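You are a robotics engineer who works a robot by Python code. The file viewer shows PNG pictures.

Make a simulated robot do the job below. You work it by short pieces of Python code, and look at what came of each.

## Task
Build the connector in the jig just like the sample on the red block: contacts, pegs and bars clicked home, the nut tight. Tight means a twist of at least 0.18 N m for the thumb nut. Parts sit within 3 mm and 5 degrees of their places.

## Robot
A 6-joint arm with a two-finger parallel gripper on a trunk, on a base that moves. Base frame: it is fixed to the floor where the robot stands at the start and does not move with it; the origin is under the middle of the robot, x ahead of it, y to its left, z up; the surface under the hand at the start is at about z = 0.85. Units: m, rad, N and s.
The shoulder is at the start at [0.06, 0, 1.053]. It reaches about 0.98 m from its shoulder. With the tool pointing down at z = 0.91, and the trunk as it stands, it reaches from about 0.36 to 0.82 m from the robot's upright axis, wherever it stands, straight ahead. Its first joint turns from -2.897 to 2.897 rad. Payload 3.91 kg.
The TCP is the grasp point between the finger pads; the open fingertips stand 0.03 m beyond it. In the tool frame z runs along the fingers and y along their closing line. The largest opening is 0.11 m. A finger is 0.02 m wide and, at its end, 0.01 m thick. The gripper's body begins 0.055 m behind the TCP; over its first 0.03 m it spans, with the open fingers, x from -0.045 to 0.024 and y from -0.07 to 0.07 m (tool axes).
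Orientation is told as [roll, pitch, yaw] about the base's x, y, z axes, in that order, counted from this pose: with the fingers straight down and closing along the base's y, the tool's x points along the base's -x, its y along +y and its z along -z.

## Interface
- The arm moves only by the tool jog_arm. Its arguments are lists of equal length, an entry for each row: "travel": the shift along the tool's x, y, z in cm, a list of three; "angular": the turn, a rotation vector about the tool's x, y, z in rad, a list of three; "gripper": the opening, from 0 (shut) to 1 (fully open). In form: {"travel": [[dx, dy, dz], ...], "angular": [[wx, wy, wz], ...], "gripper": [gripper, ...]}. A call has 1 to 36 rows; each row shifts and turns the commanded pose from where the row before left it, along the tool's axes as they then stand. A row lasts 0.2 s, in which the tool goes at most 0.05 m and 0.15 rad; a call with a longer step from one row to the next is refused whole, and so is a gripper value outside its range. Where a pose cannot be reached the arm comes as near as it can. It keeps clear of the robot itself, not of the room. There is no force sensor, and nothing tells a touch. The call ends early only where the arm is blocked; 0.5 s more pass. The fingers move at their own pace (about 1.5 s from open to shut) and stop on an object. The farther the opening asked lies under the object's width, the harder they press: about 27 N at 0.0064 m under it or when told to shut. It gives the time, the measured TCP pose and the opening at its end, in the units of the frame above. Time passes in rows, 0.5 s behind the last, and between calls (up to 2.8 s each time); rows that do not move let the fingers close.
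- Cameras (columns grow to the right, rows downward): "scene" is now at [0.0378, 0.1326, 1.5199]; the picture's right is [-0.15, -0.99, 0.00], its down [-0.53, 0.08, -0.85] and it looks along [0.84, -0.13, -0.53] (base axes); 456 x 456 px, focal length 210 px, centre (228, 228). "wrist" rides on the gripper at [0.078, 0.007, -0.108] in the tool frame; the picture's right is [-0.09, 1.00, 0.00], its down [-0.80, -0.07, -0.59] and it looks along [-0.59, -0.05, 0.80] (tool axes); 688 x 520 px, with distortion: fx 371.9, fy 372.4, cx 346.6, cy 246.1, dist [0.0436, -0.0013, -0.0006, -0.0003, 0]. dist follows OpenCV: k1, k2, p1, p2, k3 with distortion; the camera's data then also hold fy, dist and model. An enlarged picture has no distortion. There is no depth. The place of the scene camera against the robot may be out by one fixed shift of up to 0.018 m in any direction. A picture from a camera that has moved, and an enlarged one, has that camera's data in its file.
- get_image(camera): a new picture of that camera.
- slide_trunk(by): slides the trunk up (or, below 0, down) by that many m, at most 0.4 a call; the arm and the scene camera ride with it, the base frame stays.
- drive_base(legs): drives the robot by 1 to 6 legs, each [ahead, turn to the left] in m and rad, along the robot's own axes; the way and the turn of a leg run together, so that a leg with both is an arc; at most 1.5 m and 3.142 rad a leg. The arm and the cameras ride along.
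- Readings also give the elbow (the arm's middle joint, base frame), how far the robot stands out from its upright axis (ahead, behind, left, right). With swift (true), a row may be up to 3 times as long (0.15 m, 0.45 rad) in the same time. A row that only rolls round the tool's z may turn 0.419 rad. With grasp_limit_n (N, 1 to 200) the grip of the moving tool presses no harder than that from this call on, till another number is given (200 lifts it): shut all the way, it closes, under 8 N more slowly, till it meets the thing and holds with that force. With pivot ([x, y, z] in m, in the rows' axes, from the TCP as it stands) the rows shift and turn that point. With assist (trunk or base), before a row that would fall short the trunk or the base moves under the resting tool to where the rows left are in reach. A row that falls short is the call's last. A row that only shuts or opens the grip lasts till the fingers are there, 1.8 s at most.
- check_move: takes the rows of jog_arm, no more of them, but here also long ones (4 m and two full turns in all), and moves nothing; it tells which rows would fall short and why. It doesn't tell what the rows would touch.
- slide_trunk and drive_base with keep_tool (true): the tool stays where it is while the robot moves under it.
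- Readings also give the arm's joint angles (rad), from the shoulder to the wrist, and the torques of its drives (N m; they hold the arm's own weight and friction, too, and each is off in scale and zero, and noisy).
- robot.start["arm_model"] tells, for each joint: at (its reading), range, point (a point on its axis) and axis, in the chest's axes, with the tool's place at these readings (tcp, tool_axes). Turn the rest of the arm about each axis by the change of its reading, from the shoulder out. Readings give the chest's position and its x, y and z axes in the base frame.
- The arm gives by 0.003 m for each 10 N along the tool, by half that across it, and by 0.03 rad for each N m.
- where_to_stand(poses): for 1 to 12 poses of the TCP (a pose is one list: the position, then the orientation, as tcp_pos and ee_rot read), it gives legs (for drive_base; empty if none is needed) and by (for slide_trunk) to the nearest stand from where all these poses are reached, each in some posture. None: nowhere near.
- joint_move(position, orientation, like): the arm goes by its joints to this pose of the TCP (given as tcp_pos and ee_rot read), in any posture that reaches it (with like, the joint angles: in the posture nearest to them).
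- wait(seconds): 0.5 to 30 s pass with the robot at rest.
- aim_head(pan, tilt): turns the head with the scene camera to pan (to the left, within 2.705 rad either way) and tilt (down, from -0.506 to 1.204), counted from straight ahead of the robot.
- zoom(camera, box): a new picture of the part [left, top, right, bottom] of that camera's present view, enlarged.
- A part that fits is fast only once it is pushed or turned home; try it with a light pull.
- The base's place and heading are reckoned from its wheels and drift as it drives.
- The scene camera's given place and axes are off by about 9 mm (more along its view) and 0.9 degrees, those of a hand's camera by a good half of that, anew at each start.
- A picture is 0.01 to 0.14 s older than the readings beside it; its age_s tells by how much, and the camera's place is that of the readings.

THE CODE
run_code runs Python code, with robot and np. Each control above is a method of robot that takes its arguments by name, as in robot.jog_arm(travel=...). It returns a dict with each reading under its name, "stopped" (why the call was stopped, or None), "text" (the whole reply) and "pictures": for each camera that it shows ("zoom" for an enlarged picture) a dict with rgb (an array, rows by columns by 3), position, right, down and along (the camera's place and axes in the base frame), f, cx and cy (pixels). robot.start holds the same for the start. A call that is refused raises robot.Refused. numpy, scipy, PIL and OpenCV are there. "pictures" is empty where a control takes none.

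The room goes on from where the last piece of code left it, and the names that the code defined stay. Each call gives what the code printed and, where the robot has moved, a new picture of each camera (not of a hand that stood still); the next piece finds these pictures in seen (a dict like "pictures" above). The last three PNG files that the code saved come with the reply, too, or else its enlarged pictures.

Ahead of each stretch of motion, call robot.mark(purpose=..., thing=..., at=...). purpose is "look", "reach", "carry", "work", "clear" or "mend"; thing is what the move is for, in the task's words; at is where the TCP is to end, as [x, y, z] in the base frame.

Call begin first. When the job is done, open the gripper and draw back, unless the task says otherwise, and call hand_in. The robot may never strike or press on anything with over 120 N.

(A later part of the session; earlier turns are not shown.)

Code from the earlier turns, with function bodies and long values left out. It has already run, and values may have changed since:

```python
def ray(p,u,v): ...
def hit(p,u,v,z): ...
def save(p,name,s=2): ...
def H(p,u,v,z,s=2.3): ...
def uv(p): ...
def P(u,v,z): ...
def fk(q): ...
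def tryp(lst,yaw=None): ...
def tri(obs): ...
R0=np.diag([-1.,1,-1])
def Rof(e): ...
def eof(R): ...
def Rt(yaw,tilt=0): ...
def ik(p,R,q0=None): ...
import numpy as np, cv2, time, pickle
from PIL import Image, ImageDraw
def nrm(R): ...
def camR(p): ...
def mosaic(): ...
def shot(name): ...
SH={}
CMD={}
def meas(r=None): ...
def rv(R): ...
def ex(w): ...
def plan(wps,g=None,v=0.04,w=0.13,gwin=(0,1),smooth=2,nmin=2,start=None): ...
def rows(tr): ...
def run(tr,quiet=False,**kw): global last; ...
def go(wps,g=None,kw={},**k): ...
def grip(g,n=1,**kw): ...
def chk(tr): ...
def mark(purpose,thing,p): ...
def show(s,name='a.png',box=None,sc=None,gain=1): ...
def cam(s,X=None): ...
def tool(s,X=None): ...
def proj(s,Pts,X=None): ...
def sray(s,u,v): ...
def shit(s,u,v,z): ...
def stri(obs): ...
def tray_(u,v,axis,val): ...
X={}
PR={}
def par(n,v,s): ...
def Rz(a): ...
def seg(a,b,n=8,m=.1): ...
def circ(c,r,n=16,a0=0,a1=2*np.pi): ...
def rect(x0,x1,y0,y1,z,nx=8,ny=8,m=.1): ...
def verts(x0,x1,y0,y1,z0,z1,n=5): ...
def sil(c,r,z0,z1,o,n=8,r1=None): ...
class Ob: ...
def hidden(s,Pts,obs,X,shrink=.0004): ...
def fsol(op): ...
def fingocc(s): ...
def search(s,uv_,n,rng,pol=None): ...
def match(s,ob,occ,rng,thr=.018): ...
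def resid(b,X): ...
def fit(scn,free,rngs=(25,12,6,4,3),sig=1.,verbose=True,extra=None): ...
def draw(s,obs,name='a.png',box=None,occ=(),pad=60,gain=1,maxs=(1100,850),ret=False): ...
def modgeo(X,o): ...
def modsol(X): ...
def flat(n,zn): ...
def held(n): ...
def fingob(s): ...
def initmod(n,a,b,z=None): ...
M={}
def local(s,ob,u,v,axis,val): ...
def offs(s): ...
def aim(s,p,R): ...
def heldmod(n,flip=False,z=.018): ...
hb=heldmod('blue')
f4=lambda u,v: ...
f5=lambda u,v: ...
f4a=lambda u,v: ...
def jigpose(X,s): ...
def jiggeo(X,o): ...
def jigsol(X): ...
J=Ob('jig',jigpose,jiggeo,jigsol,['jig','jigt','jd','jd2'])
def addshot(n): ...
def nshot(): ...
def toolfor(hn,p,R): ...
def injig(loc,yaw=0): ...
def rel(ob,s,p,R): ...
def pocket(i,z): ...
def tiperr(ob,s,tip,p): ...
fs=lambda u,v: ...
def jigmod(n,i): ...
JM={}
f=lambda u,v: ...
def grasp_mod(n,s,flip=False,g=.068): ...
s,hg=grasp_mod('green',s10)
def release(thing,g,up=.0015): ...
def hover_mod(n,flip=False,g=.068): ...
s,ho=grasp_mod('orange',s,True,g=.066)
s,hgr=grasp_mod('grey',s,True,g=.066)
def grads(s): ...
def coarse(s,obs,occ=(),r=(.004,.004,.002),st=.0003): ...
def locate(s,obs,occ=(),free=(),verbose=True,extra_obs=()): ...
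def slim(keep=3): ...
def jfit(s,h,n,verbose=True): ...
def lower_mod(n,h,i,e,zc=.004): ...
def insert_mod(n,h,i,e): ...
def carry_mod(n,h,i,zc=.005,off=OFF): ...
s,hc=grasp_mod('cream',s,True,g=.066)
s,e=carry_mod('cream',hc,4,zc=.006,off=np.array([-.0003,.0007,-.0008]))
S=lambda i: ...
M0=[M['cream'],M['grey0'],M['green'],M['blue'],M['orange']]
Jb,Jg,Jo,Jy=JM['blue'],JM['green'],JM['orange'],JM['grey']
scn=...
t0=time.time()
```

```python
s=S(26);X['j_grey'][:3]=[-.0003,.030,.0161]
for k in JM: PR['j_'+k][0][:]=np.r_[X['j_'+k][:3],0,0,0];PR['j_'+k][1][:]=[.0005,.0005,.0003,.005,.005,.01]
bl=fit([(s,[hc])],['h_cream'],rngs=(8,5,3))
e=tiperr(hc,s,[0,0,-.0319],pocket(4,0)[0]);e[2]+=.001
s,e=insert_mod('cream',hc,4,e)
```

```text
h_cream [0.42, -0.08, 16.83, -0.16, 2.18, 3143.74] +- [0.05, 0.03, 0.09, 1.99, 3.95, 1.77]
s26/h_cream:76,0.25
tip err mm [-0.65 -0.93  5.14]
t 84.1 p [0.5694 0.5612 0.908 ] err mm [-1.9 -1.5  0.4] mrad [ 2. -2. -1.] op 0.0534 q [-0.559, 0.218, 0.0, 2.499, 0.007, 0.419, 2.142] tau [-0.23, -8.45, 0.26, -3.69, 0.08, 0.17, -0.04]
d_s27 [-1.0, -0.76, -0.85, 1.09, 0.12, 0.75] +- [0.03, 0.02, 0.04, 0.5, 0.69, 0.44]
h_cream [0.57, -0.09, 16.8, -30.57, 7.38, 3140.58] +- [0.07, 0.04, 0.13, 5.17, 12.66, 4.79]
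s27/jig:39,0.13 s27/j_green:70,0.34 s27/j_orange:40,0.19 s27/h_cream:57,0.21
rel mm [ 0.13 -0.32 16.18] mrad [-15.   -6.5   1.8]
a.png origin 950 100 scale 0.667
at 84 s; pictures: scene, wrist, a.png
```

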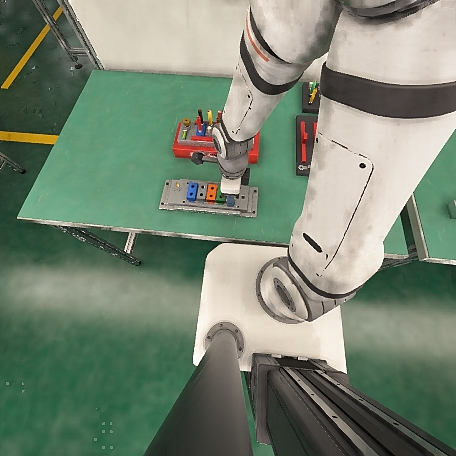

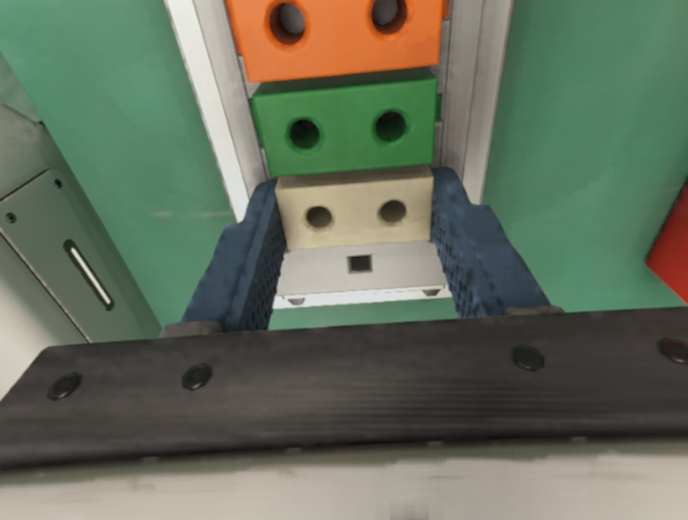

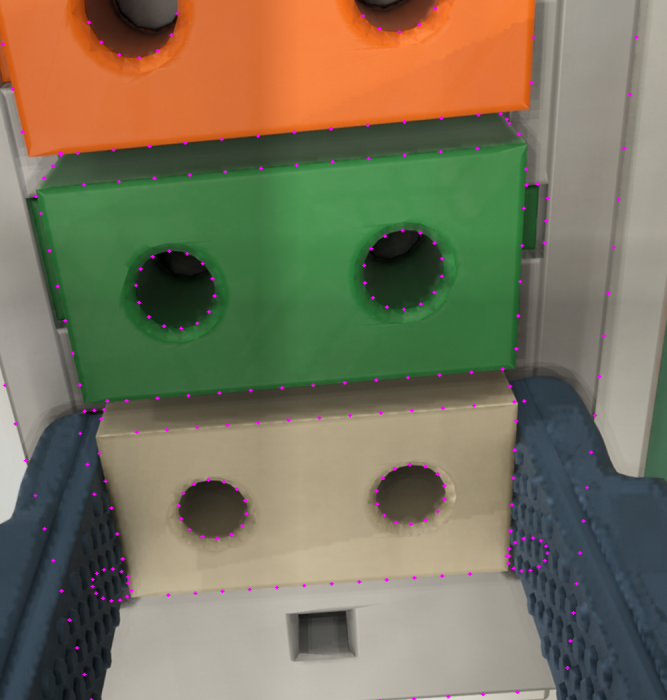

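```python
JM['cream']=jigmod('cream',4);X['j_cream'][2]=.0161;PR['j_cream'][0][2]=.0161;PR['j_cream'][1][:]=[.0005,.0005,.0003,.005,.005,.01]
print(stri([(S(1),861*2,375*2),(S(2),500+951/.611,247/.611)]),stri([(S(1),836*2,376*2),(S(2),500+890/.611,250/.611)]))
print('near end',shit(S(10),1109+893/.71,585/.71,.873),shit(S(10),1109+891/.71,630/.71,.873),shit(S(10),1109+880/.71,748/.71,.873),shit(S(10),1109+878/.71,785/.71,.873))
show(S(1),'a.png',(1620,220,2100,520),sc=2)
show(S(14),'b.png',(1350,400,2600,1300),sc=.9)
```

```text
(array([0.9001, 0.2886, 0.8707]), [0.9, 1.7]) (array([0.8999, 0.277 , 0.8701]), [1.2, 2.3])
near end [0.72312138 0.27977465 0.873     ] [0.72307728 0.29104597 0.873     ] [0.72415345 0.32368946 0.873     ] [0.72421817 0.3352264  0.873     ]
a.png origin 1620 220 scale 2
b.png origin 1350 400 scale 0.9
at 84 s; pictures: a.png, b.png
```

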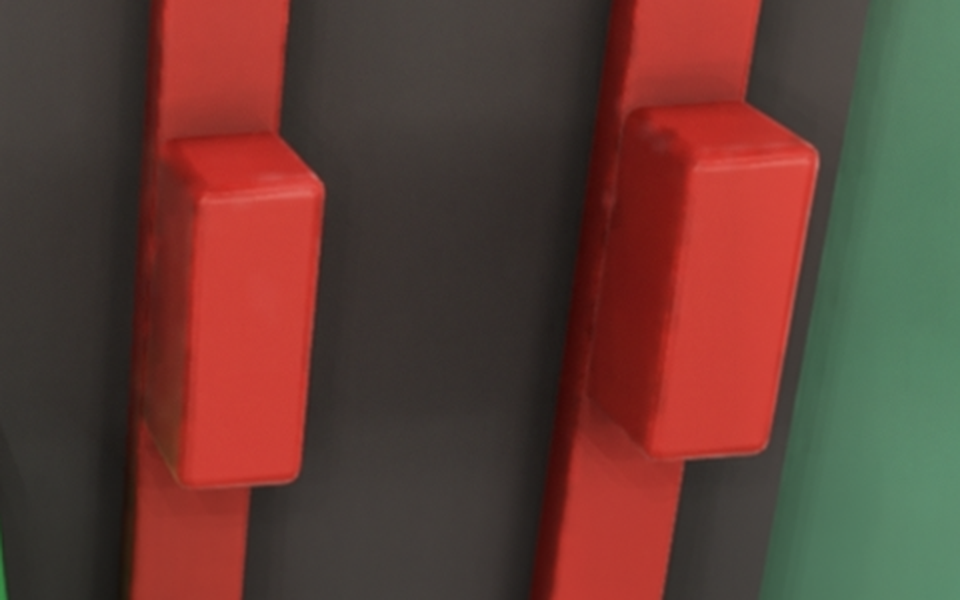

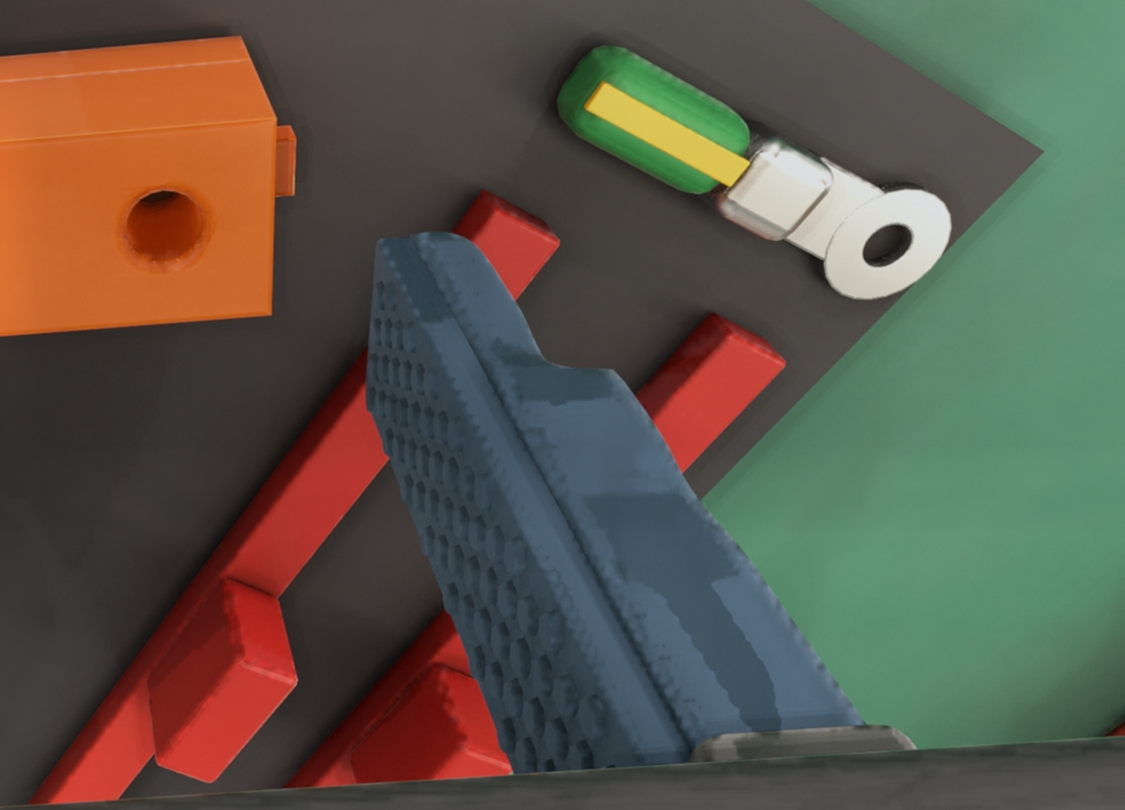

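```python
src=r'''
def bargeo(X,o):
    W,L,Hb,w,l,Hh=X['bar']
    c=rect(-W/2,W/2,-L/2,L/2,Hb,5,40,.04)+rect(-W/2,W/2,-L/2,L/2,0,5,30,.04)+verts(-W/2,W/2,-L/2,L/2,0,Hb,3)
    return c+rect(-w/2,w/2,-l/2,l/2,Hh,4,8,.2)+verts(-w/2,w/2,-l/2,l/2,Hb,Hh,5)
def barsol(X):
    W,L,Hb,w,l,Hh=X['bar'];return [('b',(-W/2,-L/2,0),(W/2,L/2,Hb)),('b',(-w/2,-l/2,0),(w/2,l/2,Hh))]
'''
open('lib9.py','w').write(src);exec(src)
par('ztray',[.866],.0005);par('bar',[.0115,.177,.006,.011,.026,.027],[.002,.003,.002,.002,.003,.004])
print(stri([(S(1),1620+297/2,220+484/2),(S(14),1350+212/.9,400+781/.9)]))
BR={}
for n,v in(('bar1',.2842),('bar2',.3285)):
    par(n,[.812,v,np.pi/2-.014],[.01,.01,.05]);BR[n]=Ob(n,flat(n,'ztray'),bargeo,barsol,[n,'ztray','bar'])
BS=list(BR.values())
scn=[(S(0),BS,M0),(S(1),BS,M0),(S(2),BS,M0),(S(10),BS,[M['green']]),(S(14),BS)]
bl=fit(scn,['bar','bar1','bar2','ztray'],rngs=(14,10,6,4,3))
draw(S(1),BS,'a.png',maxs=(700,700));draw(S(14),BS,'b.png',maxs=(700,700))
```

```text
(array([0.8255, 0.2902, 0.892 ]), [1.2, 1.4])
bar [11.91, 177.65, 7.0, 11.29, 27.33, 29.02] +- [0.03, 0.04, 0.05, 0.05, 0.06, 0.06]
bar1 [811.15, 284.39, 1547.47] +- [0.02, 0.02, 0.31]
bar2 [812.34, 329.35, 1545.53] +- [0.03, 0.03, 0.37]
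ztray [864.49] +- [0.05]
s0/bar1:28,0.58 s0/bar2:29,0.92 s1/bar1:128,0.31 s1/bar2:105,0.27 s2/bar1:31,0.99 s2/bar2:29,0.23 s10/bar1:87,0.47 s10/bar2:57,0.60 s14/bar1:105,0.37 s14/bar2:44,0.80
a.png origin 1607 0 scale 0.859
b.png origin 1256 551 scale 0.682
at 84 s; pictures: a.png, b.png
```

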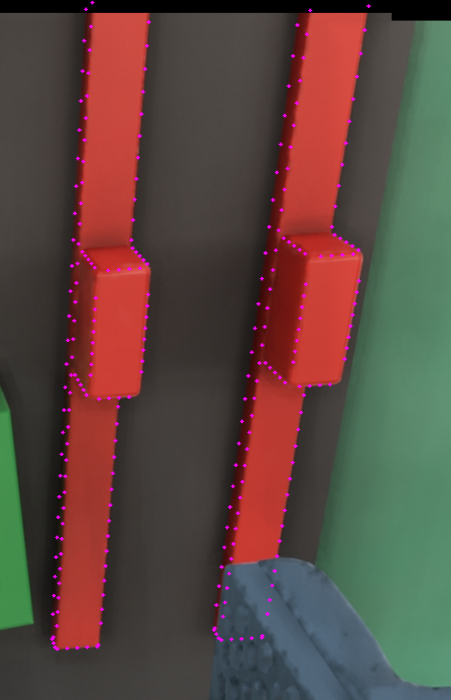

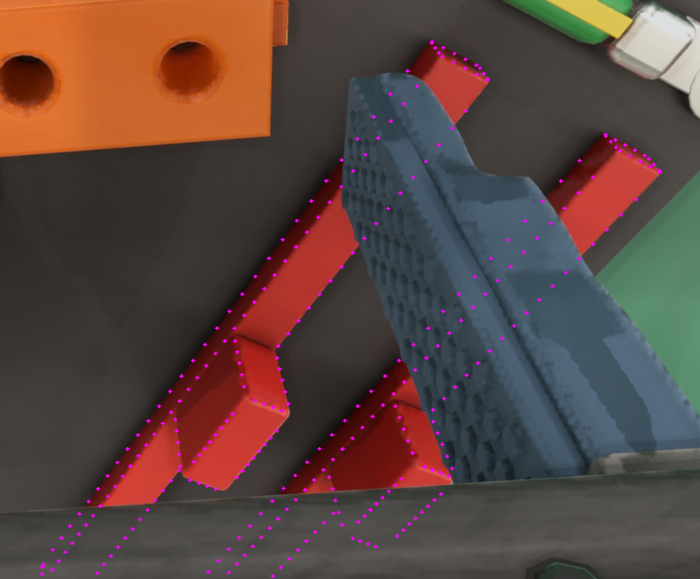

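```python
X['ztray'][0]=.8657;X['bar'][2]=.006;X['bar'][5]=.028
release('cream module',.064)
OFF=np.array([0,-.0012,-.0008])
def hover_bar(n,g=.026):
    pb,Rb=BR[n].pose(X,None);yaw=X[n][2]-np.pi/2
    tgt=pb+[0,0,.028+.03+.02];p0=CMD['p'].copy();y0=eof(CMD['R'])[2]
    d=tgt-p0;d[2]=0;d/=np.linalg.norm(d)
    tr=plan([(p0+[0,0,.045],None,.025),([.66,.44,.99],Rt((y0+yaw)/2)),(tgt+[0,0,.03]-d*.03,Rt(yaw)),(tgt-OFF,None,.025)],g=g,gwin=(.25,.9))
    mark('reach','locking bar',tgt);run(tr);s=nshot()
    obs=[BR[k] for k in BL]
    locate(s,obs);draw(s,obs,'a.png',maxs=(900,900));return s
BL=['bar1','bar2']
s=hover_bar('bar1')
```

```text
t 89.7 p [0.81   0.2849 0.9431] err mm [-1.1 -0.7 -1.4] mrad [-3.  0.  1.] op 0.026 q [0.215, 0.511, 0.0, 1.843, -0.002, 0.787, -0.195] tau [-0.82, -18.63, 0.45, -7.74, -0.11, 0.05, 0.06]
d_s28 [0.41, -0.63, 0.25, 1.41, -0.92, 0.32] +- [0.07, 0.07, 0.08, 0.93, 0.8, 0.34]
s28/bar1:136,1.06 s28/bar2:75,0.65
a.png origin 1203 0 scale 0.741
at 90 s; pictures: scene, wrist, a.png
```

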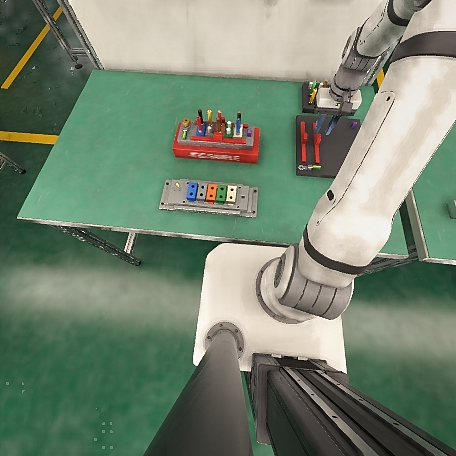

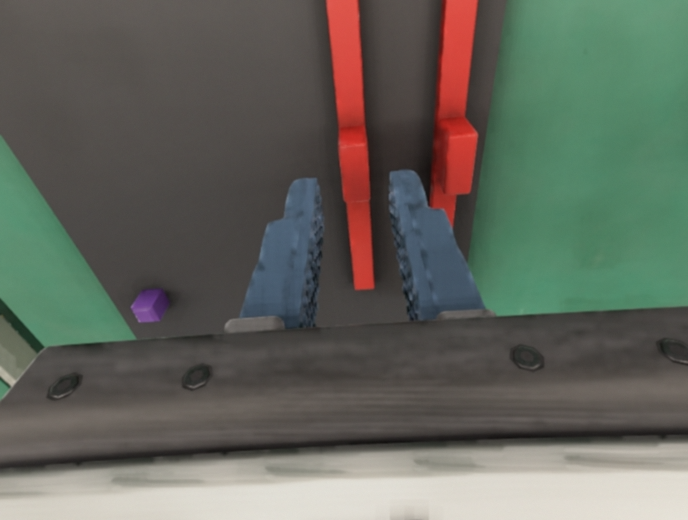

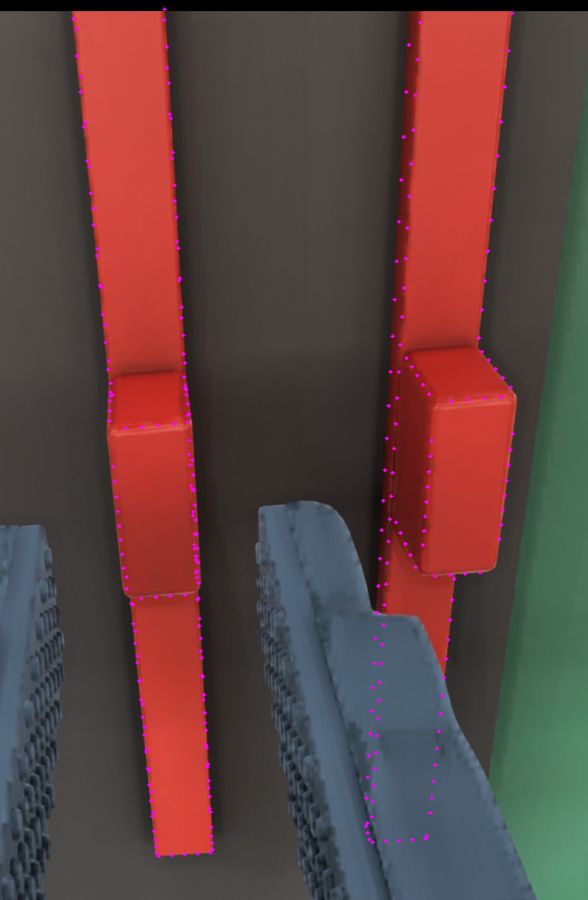

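```python
bl=fit([(S(1),BS,M0),(S(2),BS,M0),(S(10),BS,[M['green']]),(S(14),BS),(s,BS)],['bar','bar1','bar2','d_s28'],rngs=(5,4,3))
def heldbar(n,s):
    p,R=tool(s);pb,Rb=BR[n].pose(X,s)
    par('h_'+n,np.r_[R.T@(pb-p),rv(R.T@Rb@R0.T)],[.001,.001,.001,.02,.02,.02])
    return Ob('h_'+n,held('h_'+n),bargeo,barsol,['h_'+n,'bar'])
def grasp_bar(n,s):
    pb,Rb=BR[n].pose(X,None);yaw=X[n][2]-np.pi/2
    p,R=aim(s,pb+[0,0,.028+.03-.0098],Rt(yaw));mark('reach','locking bar',p)
    go([(p,R,.015)],g=.022);grip(.004);s=nshot()
    locate(s,[BR[k] for k in BL]);h=heldbar(n,s);print(X['h_'+n].round(4));fit([(s,[h])],['h_'+n],rngs=(6,4,3))
    return s,h
s,h1=grasp_bar('bar1',s)
draw(s,[h1],'a.png',maxs=(900,900),pad=200)
```

```text
bar [12.1, 177.62, 5.86, 11.39, 27.22, 27.98] +- [0.02, 0.04, 0.04, 0.04, 0.05, 0.05]
bar1 [811.07, 284.3, 1546.9] +- [0.02, 0.02, 0.32]
bar2 [812.31, 329.23, 1546.18] +- [0.03, 0.03, 0.41]
d_s28 [0.39, -0.73, 0.2, 1.75, -0.22, 0.01] +- [0.07, 0.07, 0.11, 0.93, 0.83, 0.4]
s1/bar1:129,0.60 s1/bar2:105,0.80 s2/bar1:24,0.79 s2/bar2:24,0.53 s10/bar1:78,0.54 s10/bar2:51,0.85 s14/bar1:107,0.78 s14/bar2:40,1.56 s28/bar1:139,0.90 s28/bar2:75,0.67
t 91.0 p [0.8113 0.284  0.9121] err mm [ 0.4 -2.1 -1.8] mrad [-1.  2.  1.] op 0.0225 q [0.215, 0.562, 0.0, 1.861, -0.002, 0.721, -0.195] tau [-0.1, -19.16, 0.22, -7.12, -0.02, -0.01, 0.05]
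t 91.8 p [0.8107 0.2845 0.9119] err mm [-0.1 -1.6 -2. ] mrad [-1.  2.  1.] op 0.0113 q [0.215, 0.562, 0.0, 1.859, -0.002, 0.723, -0.195] tau [-0.62, -17.94, 0.02, -7.21, 0.0, 0.22, 0.05]
d_s29 [0.71, 1.3, -0.04, 0.12, 0.47, 0.06] +- [0.05, 0.04, 0.06, 0.83, 0.94, 0.26]
s29/bar1:105,0.88 s29/bar2:84,0.46
[ 4.0000e-04 -1.0000e-04  4.7900e-02  6.0000e-04 -1.7000e-03 -1.5704e+00]
h_bar1 [0.1, -0.06, 48.36, -8.14, -17.19, -1570.32] +- [0.21, 0.02, 0.24, 4.0, 4.27, 0.29]
s29/h_bar1:106,0.43
a.png origin 1030 0 scale 0.643
at 92 s; pictures: scene, wrist, a.png
```

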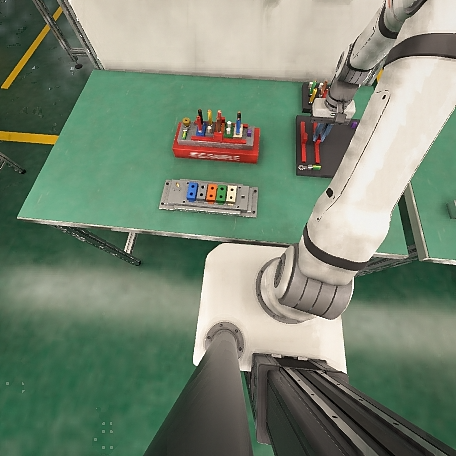

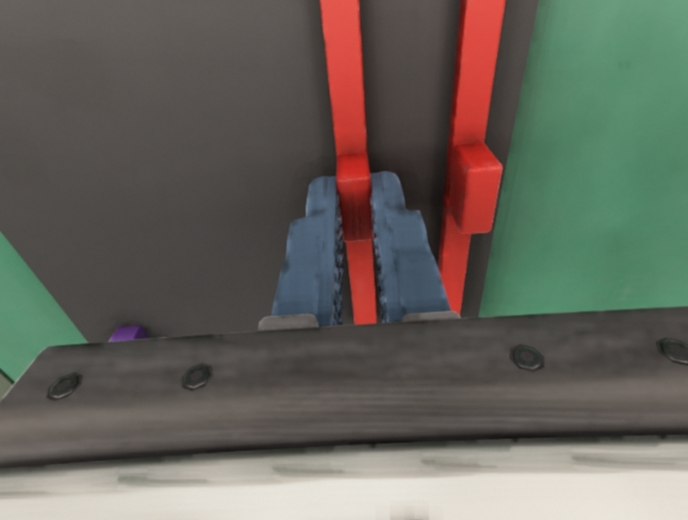

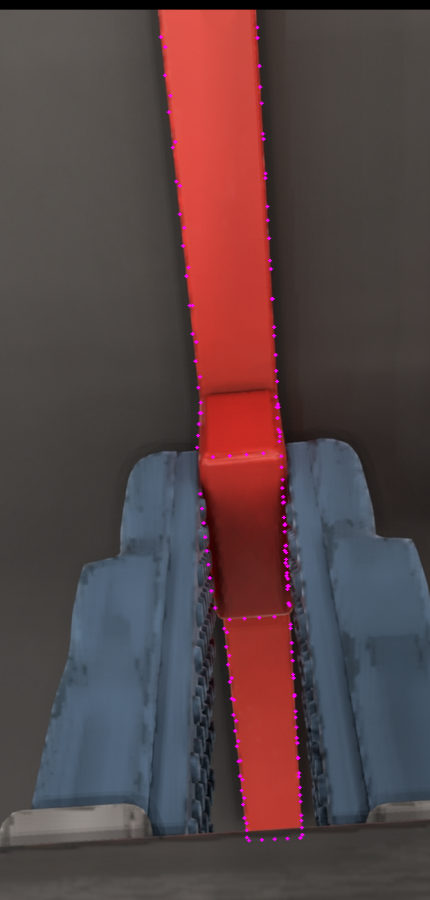

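```python
def resetbar(n,s):
    p,R=tool(s);pb,Rb=BR[n].pose(X,s)
    par('h_'+n,np.r_[R.T@(pb-p),rv(R.T@Rb@R0.T)],[.0005,.001,.0003,.002,.002,.02])
resetbar('bar1',s);sg=s
def barseat(side,z): return injig([side*X['jd2'][0],0,z],np.pi)
def barerr(h,s,side):
    a,Ra=h.pose(X,s);Rj=jigpose(X,None)[1];pj=jigpose(X,None)[0]
    E=[Rj.T@(a+Ra@np.array([0,k*.083,0])-pj) for k in(1,-1)];E.sort(key=lambda e:e[1])
    E=[e-np.array([side*X['jd2'][0],k*.083,0]) for e,k in zip(E,(-1,1))];print('pin errs mm',(np.array(E)*1e3).round(2).tolist());return E
def carry_bar(n,h,side,zc=.021):
    p,R=toolfor('h_'+n,*barseat(side,zc));p=p-np.array([.0002,-.0019,-.001]);p0=CMD['p'].copy();print(eof(R))
    y0=eof(CMD['R'])[2];y1=eof(R)[2];assert abs(y1-1.55)<.1
    tr=plan([(p0+[0,0,.02],None,.012),(p0+[0,0,.06],None,.03),([.66,.42,1.0],Rt((y0+y1)/2)),(np.r_[p[0],p[1]-.02,.99],R),(p+[0,0,.02],R,.025),(p,R,.015)])
    mark('carry','locking bar',p);run(tr);s=nshot()
    jfit(s,h,n);E=barerr(h,s,side)
    draw(s,[J,h]+list(JM.values()),'a.png',box=(900,0,2100,1350),maxs=(1000,1000));return s,E
s,E=carry_bar('bar1',h1,1)
z=robot.zoom(camera='scene',box=[165,150,255,225])['pictures']['zoom'];save(z,'b.png',2)
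```

```text
[-3.54149687e-04  8.46787358e-04  1.54643735e+00]
t 96.3 p [0.6052 0.6222 0.9434] err mm [-0.5 -1.5 -2.3] mrad [-5. -1. -3.] op 0.0113 q [-0.651, 0.246, 0.0, 2.293, -0.009, 0.604, -0.892] tau [0.13, -11.91, 0.15, -6.16, 0.06, -0.08, -0.03]
d_s30 [-0.04, 0.05, 0.37, 1.15, -0.72, -0.98] +- [0.05, 0.04, 0.06, 0.62, 0.72, 0.26]
h_bar1 [0.64, -0.14, 48.15, 0.83, -1.91, -1570.03] +- [0.13, 0.02, 0.19, 1.76, 1.82, 0.32]
s30/jig:61,0.12 s30/j_blue:20,0.28 s30/j_green:70,0.22 s30/j_orange:56,0.27 s30/j_grey:27,1.33 s30/j_cream:23,1.36 s30/h_bar1:107,0.87
pin errs mm [[-0.3, -0.75, 20.49], [0.13, -0.75, 20.08]]
a.png origin 900 0 scale 0.741
at 96 s; pictures: scene, wrist, a.png, b.png
```

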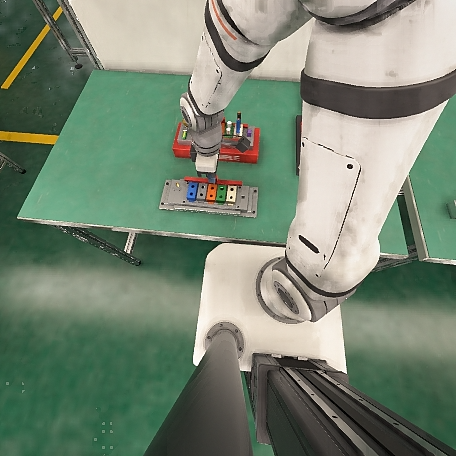

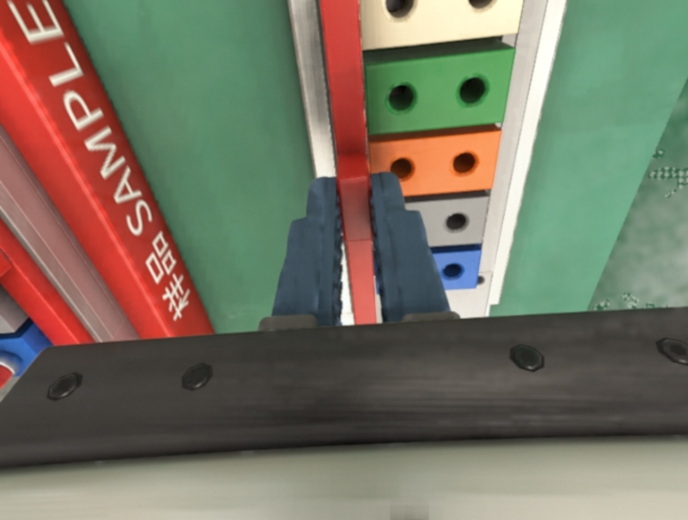

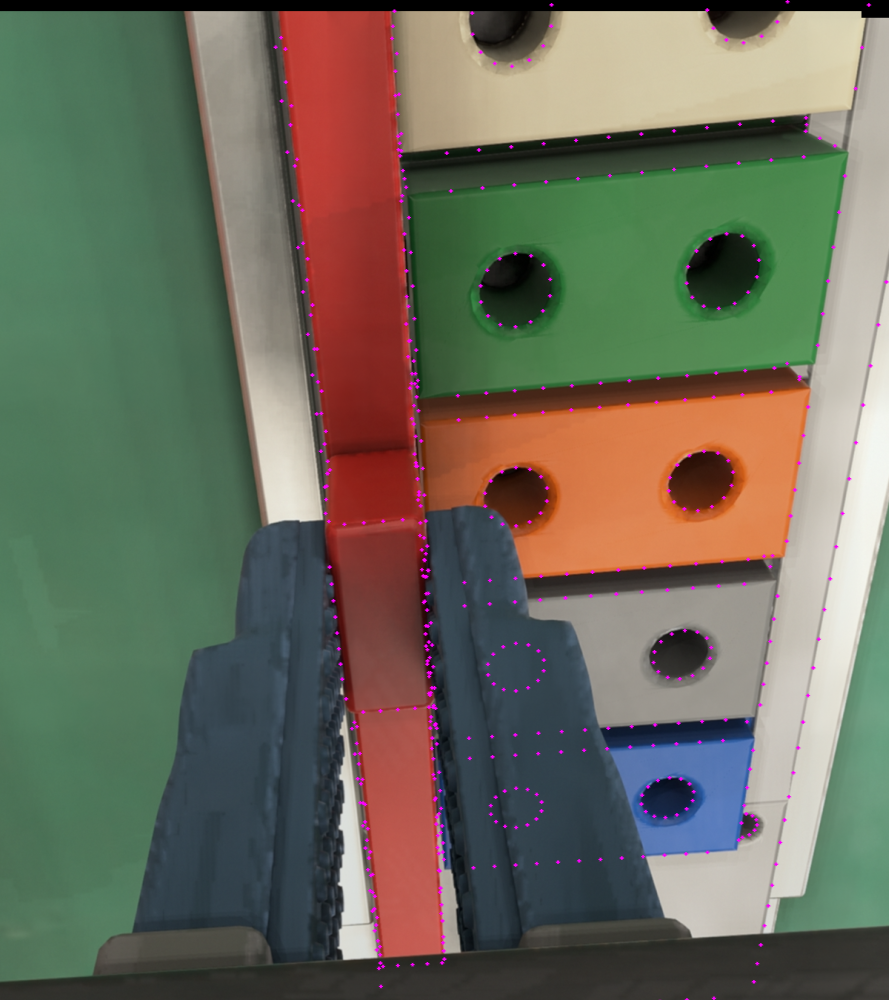

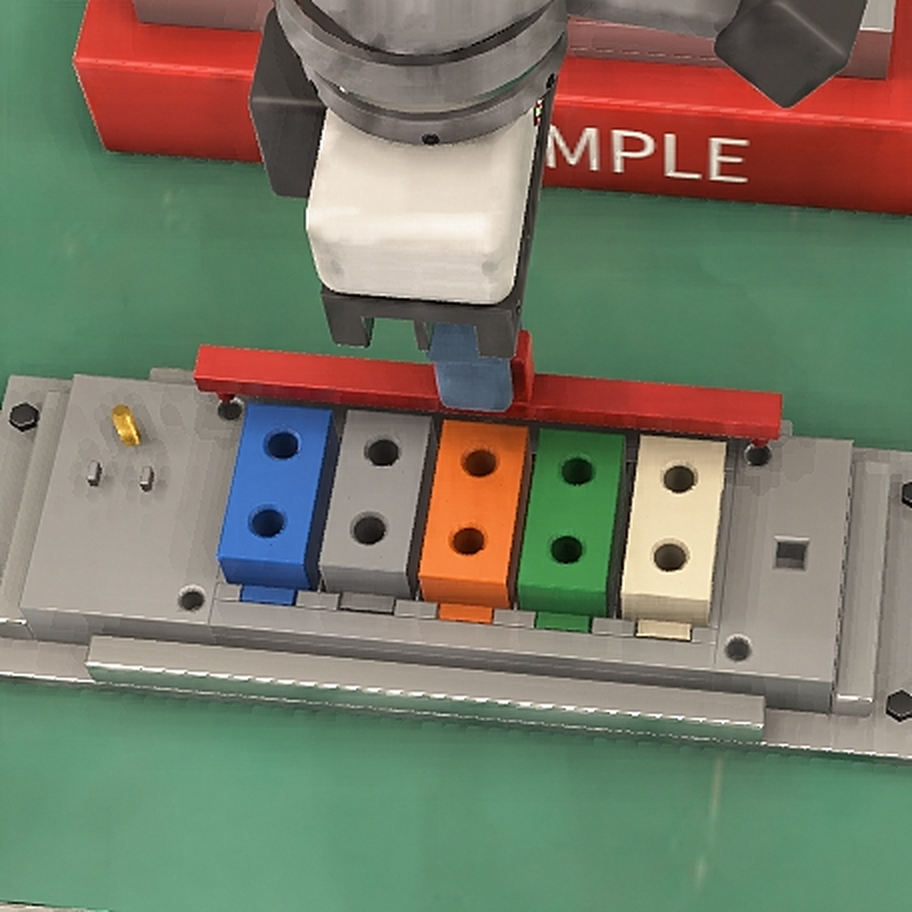

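```python
def zpath(e,zs_):
    """e: present error of the part from its seat; zs_: wanted heights above the seat, row by row"""
    p=CMD['p']-np.array(e);return [(p+[0,0,z],CMD['R'],CMD['g']) for z in zs_]
Rj=jigpose(X,None)[1]
e=Rj@np.mean(E,0)
mark('carry','locking bar',CMD['p']-e+[0,0,.004])
run(zpath(e,[.019,.015,.011,.008,.0055,.004]))
s=nshot();locate(s,[J]+list(JM.values()),extra_obs=[h1],free=['h_bar1','j_cream','j_grey']);E=barerr(h1,s,1)
z=robot.zoom(camera='scene',box=[165,150,255,225])['pictures']['zoom'];save(z,'b.png',2)
```

```text
t 97.7 p [0.6054 0.622  0.9281] err mm [-0.3 -2.5 -1.3] mrad [-5. -2. -2.] op 0.0113 q [-0.654, 0.281, 0.0, 2.304, -0.01, 0.56, -0.888] tau [-0.42, -12.25, 0.32, -6.37, -0.03, -0.01, 0.05]
d_s31 [0.54, -0.45, 0.41, 1.63, -0.76, 0.33] +- [0.03, 0.03, 0.06, 0.58, 0.69, 0.27]
h_bar1 [0.64, -0.1, 48.16, 1.57, -0.92, -1571.04] +- [0.14, 0.02, 0.19, 1.75, 1.8, 0.34]
j_cream [0.23, -60.52, 16.21, 0.25, 1.08, -1.3] +- [0.04, 0.04, 0.17, 4.93, 4.21, 1.42]
j_grey [0.28, 29.74, 16.01, 2.26, -0.19, -2.03] +- [0.09, 0.17, 0.24, 3.64, 4.3, 4.44]
s31/jig:60,0.13 s31/j_blue:20,0.40 s31/j_green:69,0.19 s31/j_orange:48,0.31 s31/j_grey:30,0.11 s31/j_cream:28,0.10 s31/h_bar1:105,0.89
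pin errs mm [[-0.29, -0.32, 4.9], [-0.06, -0.32, 4.38]]
at 98 s; pictures: scene, wrist, b.png
```

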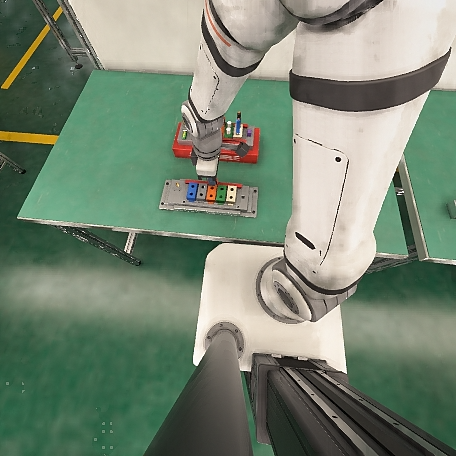

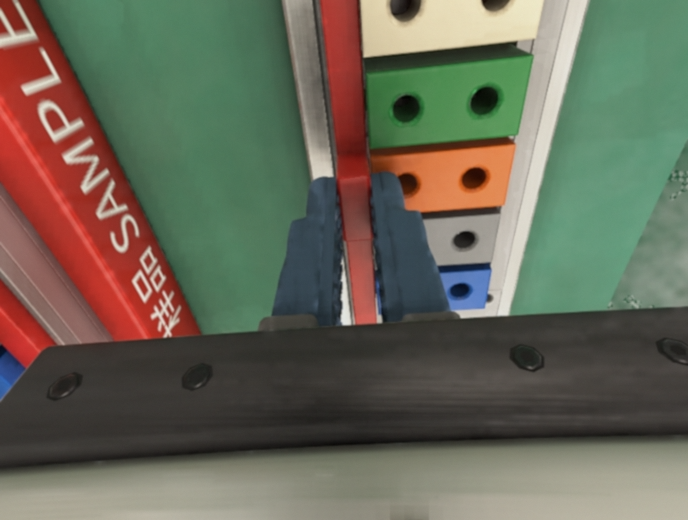

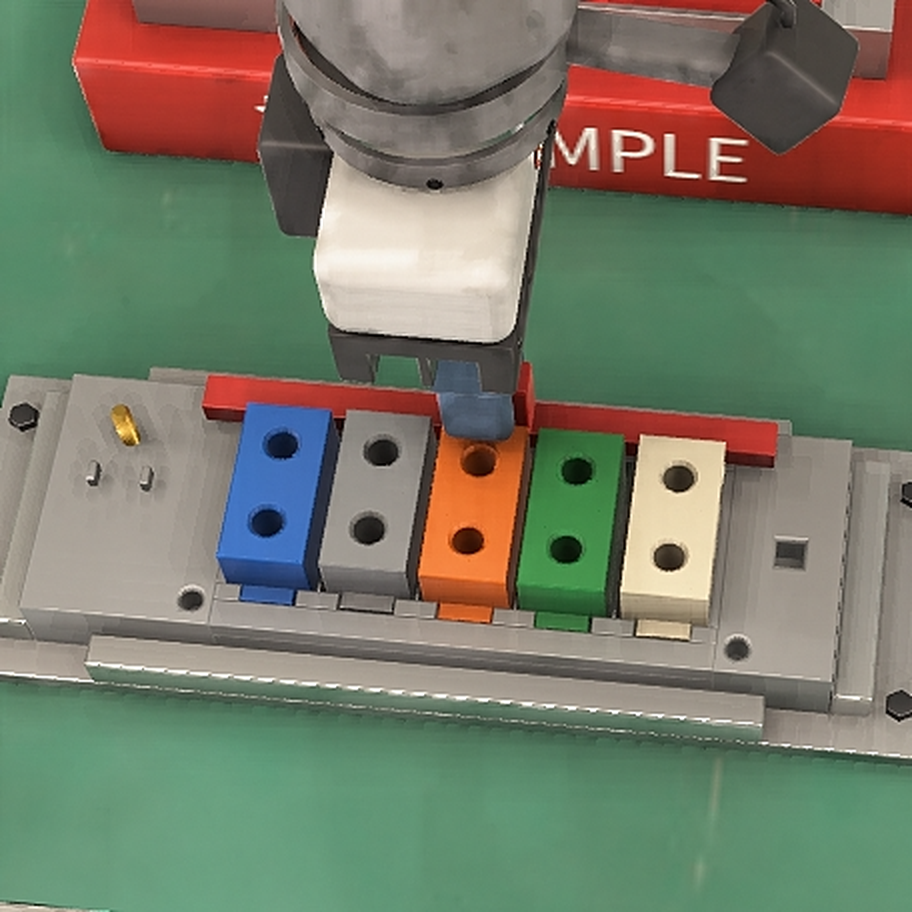

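```python
e=Rj@np.mean(E,0);e[:2]*=.6
seatcmd=CMD['p']-e
mark('work','locking bar',seatcmd)
run(zpath(e,[.002,-.001,-.004,-.007,-.007]))
s=nshot();jfit(s,h1,'');E=barerr(h1,s,1)
```

```text
t 98.8 p [0.6058 0.6232 0.9244] err mm [-0.  -1.4  6.7] mrad [-2. -3. -3.] op 0.0115 q [-0.654, 0.293, 0.0, 2.304, -0.012, 0.546, -0.885] tau [-0.86, -6.69, 0.12, -2.79, 0.38, -0.46, -0.02]
d_s32 [0.92, -0.3, 0.81, 1.08, 0.21, -0.21] +- [0.03, 0.02, 0.05, 0.53, 0.64, 0.24]
h_bar1 [0.41, 0.02, 47.79, -0.04, -1.16, -1571.72] +- [0.14, 0.02, 0.19, 1.83, 1.86, 0.34]
s32/jig:55,0.08 s32/j_blue:16,0.39 s32/j_green:70,0.18 s32/j_orange:47,0.30 s32/j_grey:30,0.14 s32/j_cream:29,0.12 s32/h_bar1:103,0.92
pin errs mm [[-0.14, -0.08, 1.5], [0.15, -0.08, 0.91]]
at 99 s; pictures: scene, wrist, 500_zoom.png, 501_zoom.png, 502_zoom.png
```

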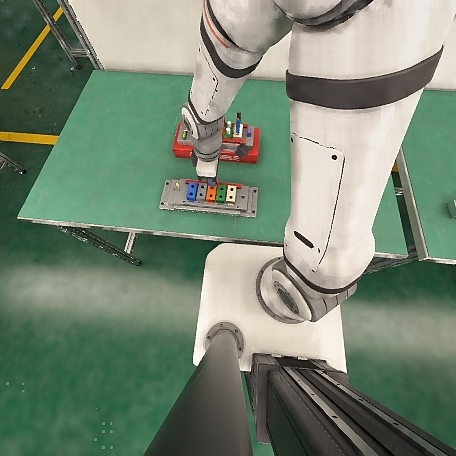

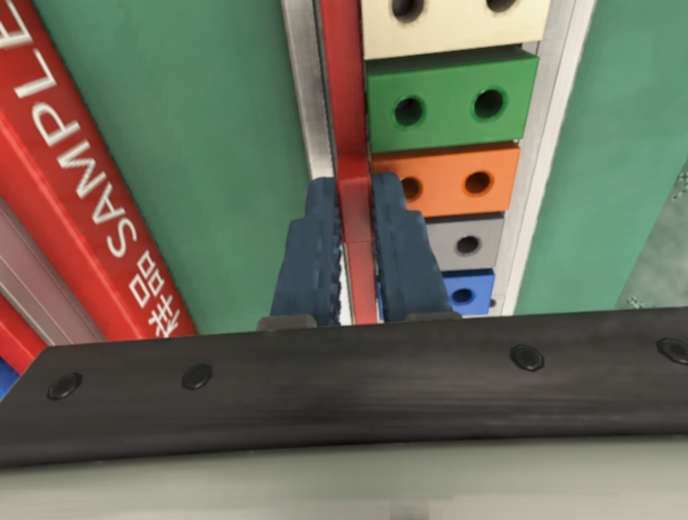

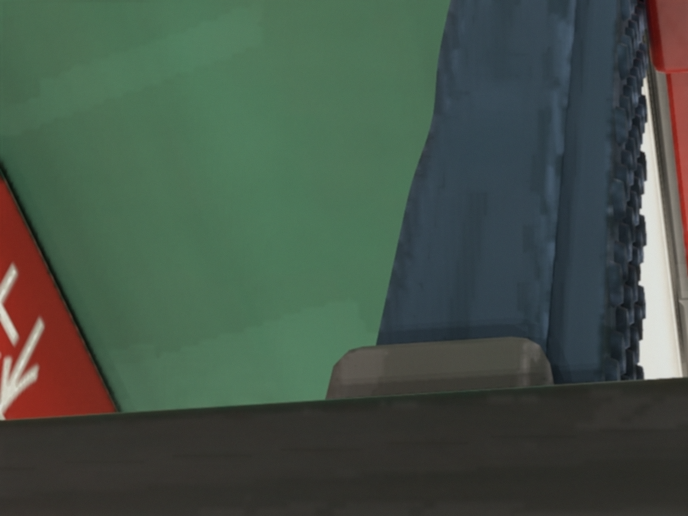

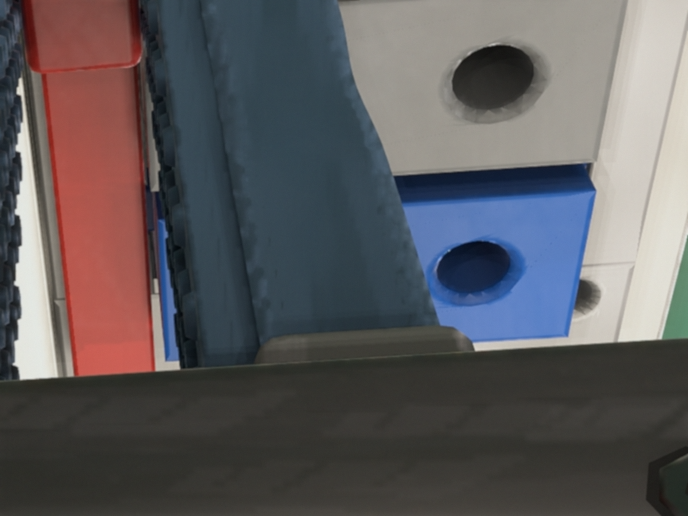

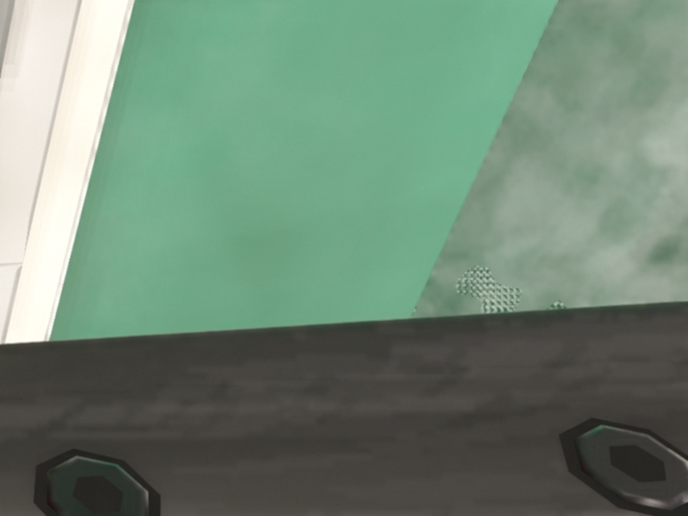

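```python
def tiny(): Image.fromarray(np.zeros((8,8,3),np.uint8)).save('t.png')
sp=s
mark('work','locking bar',seatcmd+[0,0,.004])
run([(seatcmd+[0,0,z],CMD['R'],CMD['g']) for z in(-.002,.002,.004,.004)])
s=nshot();jfit(s,h1,'');E=barerr(h1,s,1);print((tool(s)[0]-tool(sp)[0])*1e3);tiny()
```

```text
t 99.7 p [0.6064 0.6222 0.9248] err mm [ 0.5 -2.4 -3.9] mrad [-2. -3. -3.] op 0.0112 q [-0.654, 0.284, 0.0, 2.307, -0.01, 0.55, -0.888] tau [-0.39, -15.89, 0.16, -7.77, -0.18, -0.05, 0.09]
d_s33 [0.16, -1.49, -1.24, 1.17, 4.68, -1.25] +- [0.03, 0.03, 0.05, 0.57, 0.69, 0.26]
h_bar1 [0.11, -0.13, 47.66, 0.01, -1.2, -1572.58] +- [0.14, 0.02, 0.2, 1.8, 1.82, 0.32]
s33/jig:54,0.41 s33/j_blue:15,0.84 s33/j_green:70,0.40 s33/j_orange:47,1.17 s33/j_grey:31,0.37 s33/j_cream:29,0.22 s33/h_bar1:103,0.73
pin errs mm [[-0.07, 0.29, 1.36], [0.03, 0.29, 0.8]]
[ 0.14559798  0.06911633 -0.25654519]
at 100 s; pictures: scene, wrist, t.png
```

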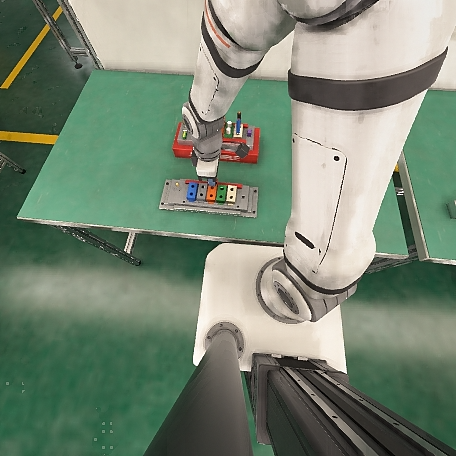

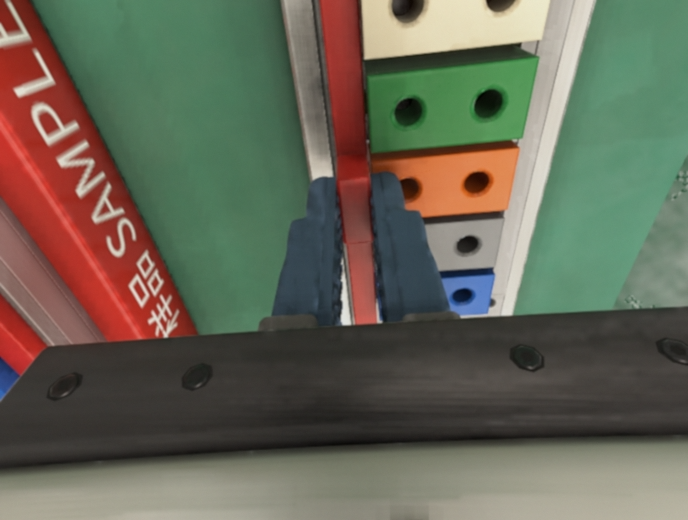

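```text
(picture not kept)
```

```python
def jigbar(n,side):
    par('j_'+n,[side*X['jd2'][0],0,.001,0,0,0],[.001,.001,.002,.01,.01,.01])
    def pose(X,s):
        p,R=jigpose(X,s);h=X['j_'+n];return p+R@h[:3],R@ex(h[3:])
    return Ob('j_'+n,pose,bargeo,barsol,['j_'+n,'jig','jigt','bar'])
JM['bar1']=jigbar('bar1',1)
release('locking bar',.021,up=-.003)
BL=['bar2']
s=hover_bar('bar2');slim()
```

```text
t 104.5 p [0.8104 0.3299 0.9439] err mm [-1.9 -0.5 -0.6] mrad [ 2.  3. -2.] op 0.0262 q [0.129, 0.497, 0.0, 1.869, 0.002, 0.78, -0.11] tau [-0.36, -18.05, 0.19, -7.65, -0.1, -0.05, 0.1]
d_s34 [0.82, 0.47, -1.09, -0.19, -0.86, 1.03] +- [0.12, 0.08, 0.24, 1.11, 1.01, 0.3]
s34/bar2:147,0.96
a.png origin 1200 0 scale 0.736
at 105 s; pictures: scene, wrist, a.png
```

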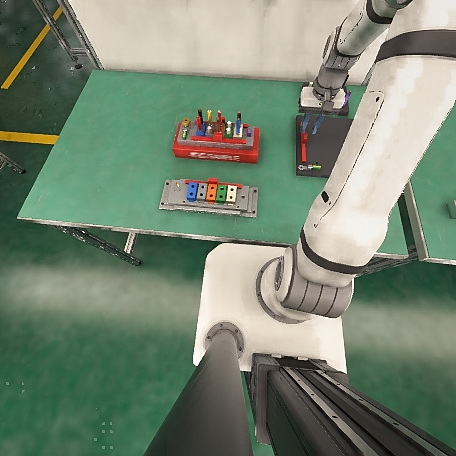

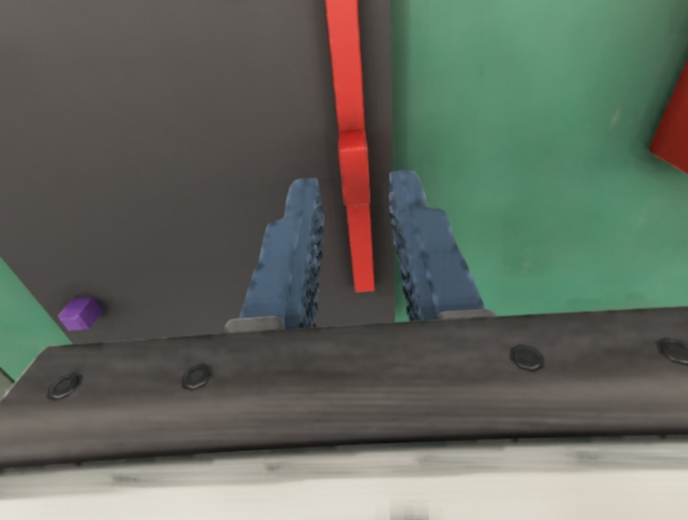

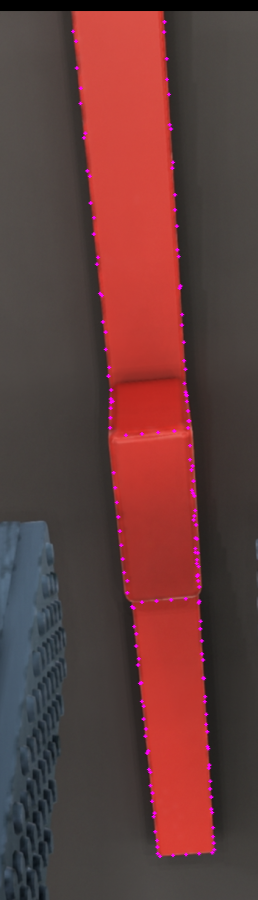

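```python
s,h2=grasp_bar('bar2',s);resetbar('bar2',s)
s,E=carry_bar('bar2',h2,-1)
z=robot.zoom(camera='scene',box=[165,155,255,230])['pictures']['zoom'];save(z,'b.png',2)
```

```text
t 106.5 p [0.8125 0.3292 0.9137] err mm [-0.7 -1.6 -0.5] mrad [-5.  2.  2.] op 0.022 q [0.126, 0.546, 0.0, 1.887, -0.009, 0.703, -0.105] tau [-0.4, -18.0, 0.52, -7.31, -0.02, -0.05, 0.04]
t 107.2 p [0.8136 0.3298 0.9139] err mm [ 0.3 -0.9 -0.3] mrad [-5.  2.  2.] op 0.0111 q [0.126, 0.545, 0.0, 1.885, -0.009, 0.705, -0.105] tau [-0.53, -18.33, 0.44, -6.71, 0.03, -0.19, 0.01]
d_s35 [1.5, 0.11, -0.68, -0.2, 0.23, -4.7] +- [0.16, 0.05, 0.24, 1.07, 1.17, 0.29]
s35/bar2:103,0.69
[ 0.0016 -0.      0.0486 -0.0084  0.     -1.5715]
h_bar2 [1.84, -0.03, 48.11, -2.97, 1.52, -1572.01] +- [0.26, 0.02, 0.28, 4.0, 4.86, 0.34]
s35/h_bar2:100,0.59
[-0.00497774 -0.00593588  1.54541858]
t 111.7 p [0.537  0.6229 0.9456] err mm [-0.9 -3.3 -0.8] mrad [-2.  2.  1.] op 0.0111 q [-0.78, 0.14, 0.0, 2.44, -0.002, 0.559, -0.77] tau [-0.44, -9.4, 0.49, -5.82, -0.15, -0.08, 0.05]
d_s36 [-0.13, -0.16, 0.19, 0.39, 2.8, 1.92] +- [0.05, 0.05, 0.07, 0.75, 0.87, 0.31]
h_bar2 [1.23, -0.12, 48.87, -7.84, 1.36, -1571.97] +- [0.14, 0.02, 0.2, 1.77, 1.83, 0.34]
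s36/jig:14,1.84 s36/j_blue:17,1.27 s36/j_green:67,0.39 s36/j_orange:51,0.91 s36/j_grey:31,0.29 s36/j_cream:42,0.43 s36/j_bar1:65,1.53 s36/h_bar2:101,0.84
pin errs mm [[0.01, -1.58, 22.34], [-0.14, -1.58, 21.92]]
a.png origin 900 0 scale 0.741
at 112 s; pictures: scene, wrist, a.png, b.png
```

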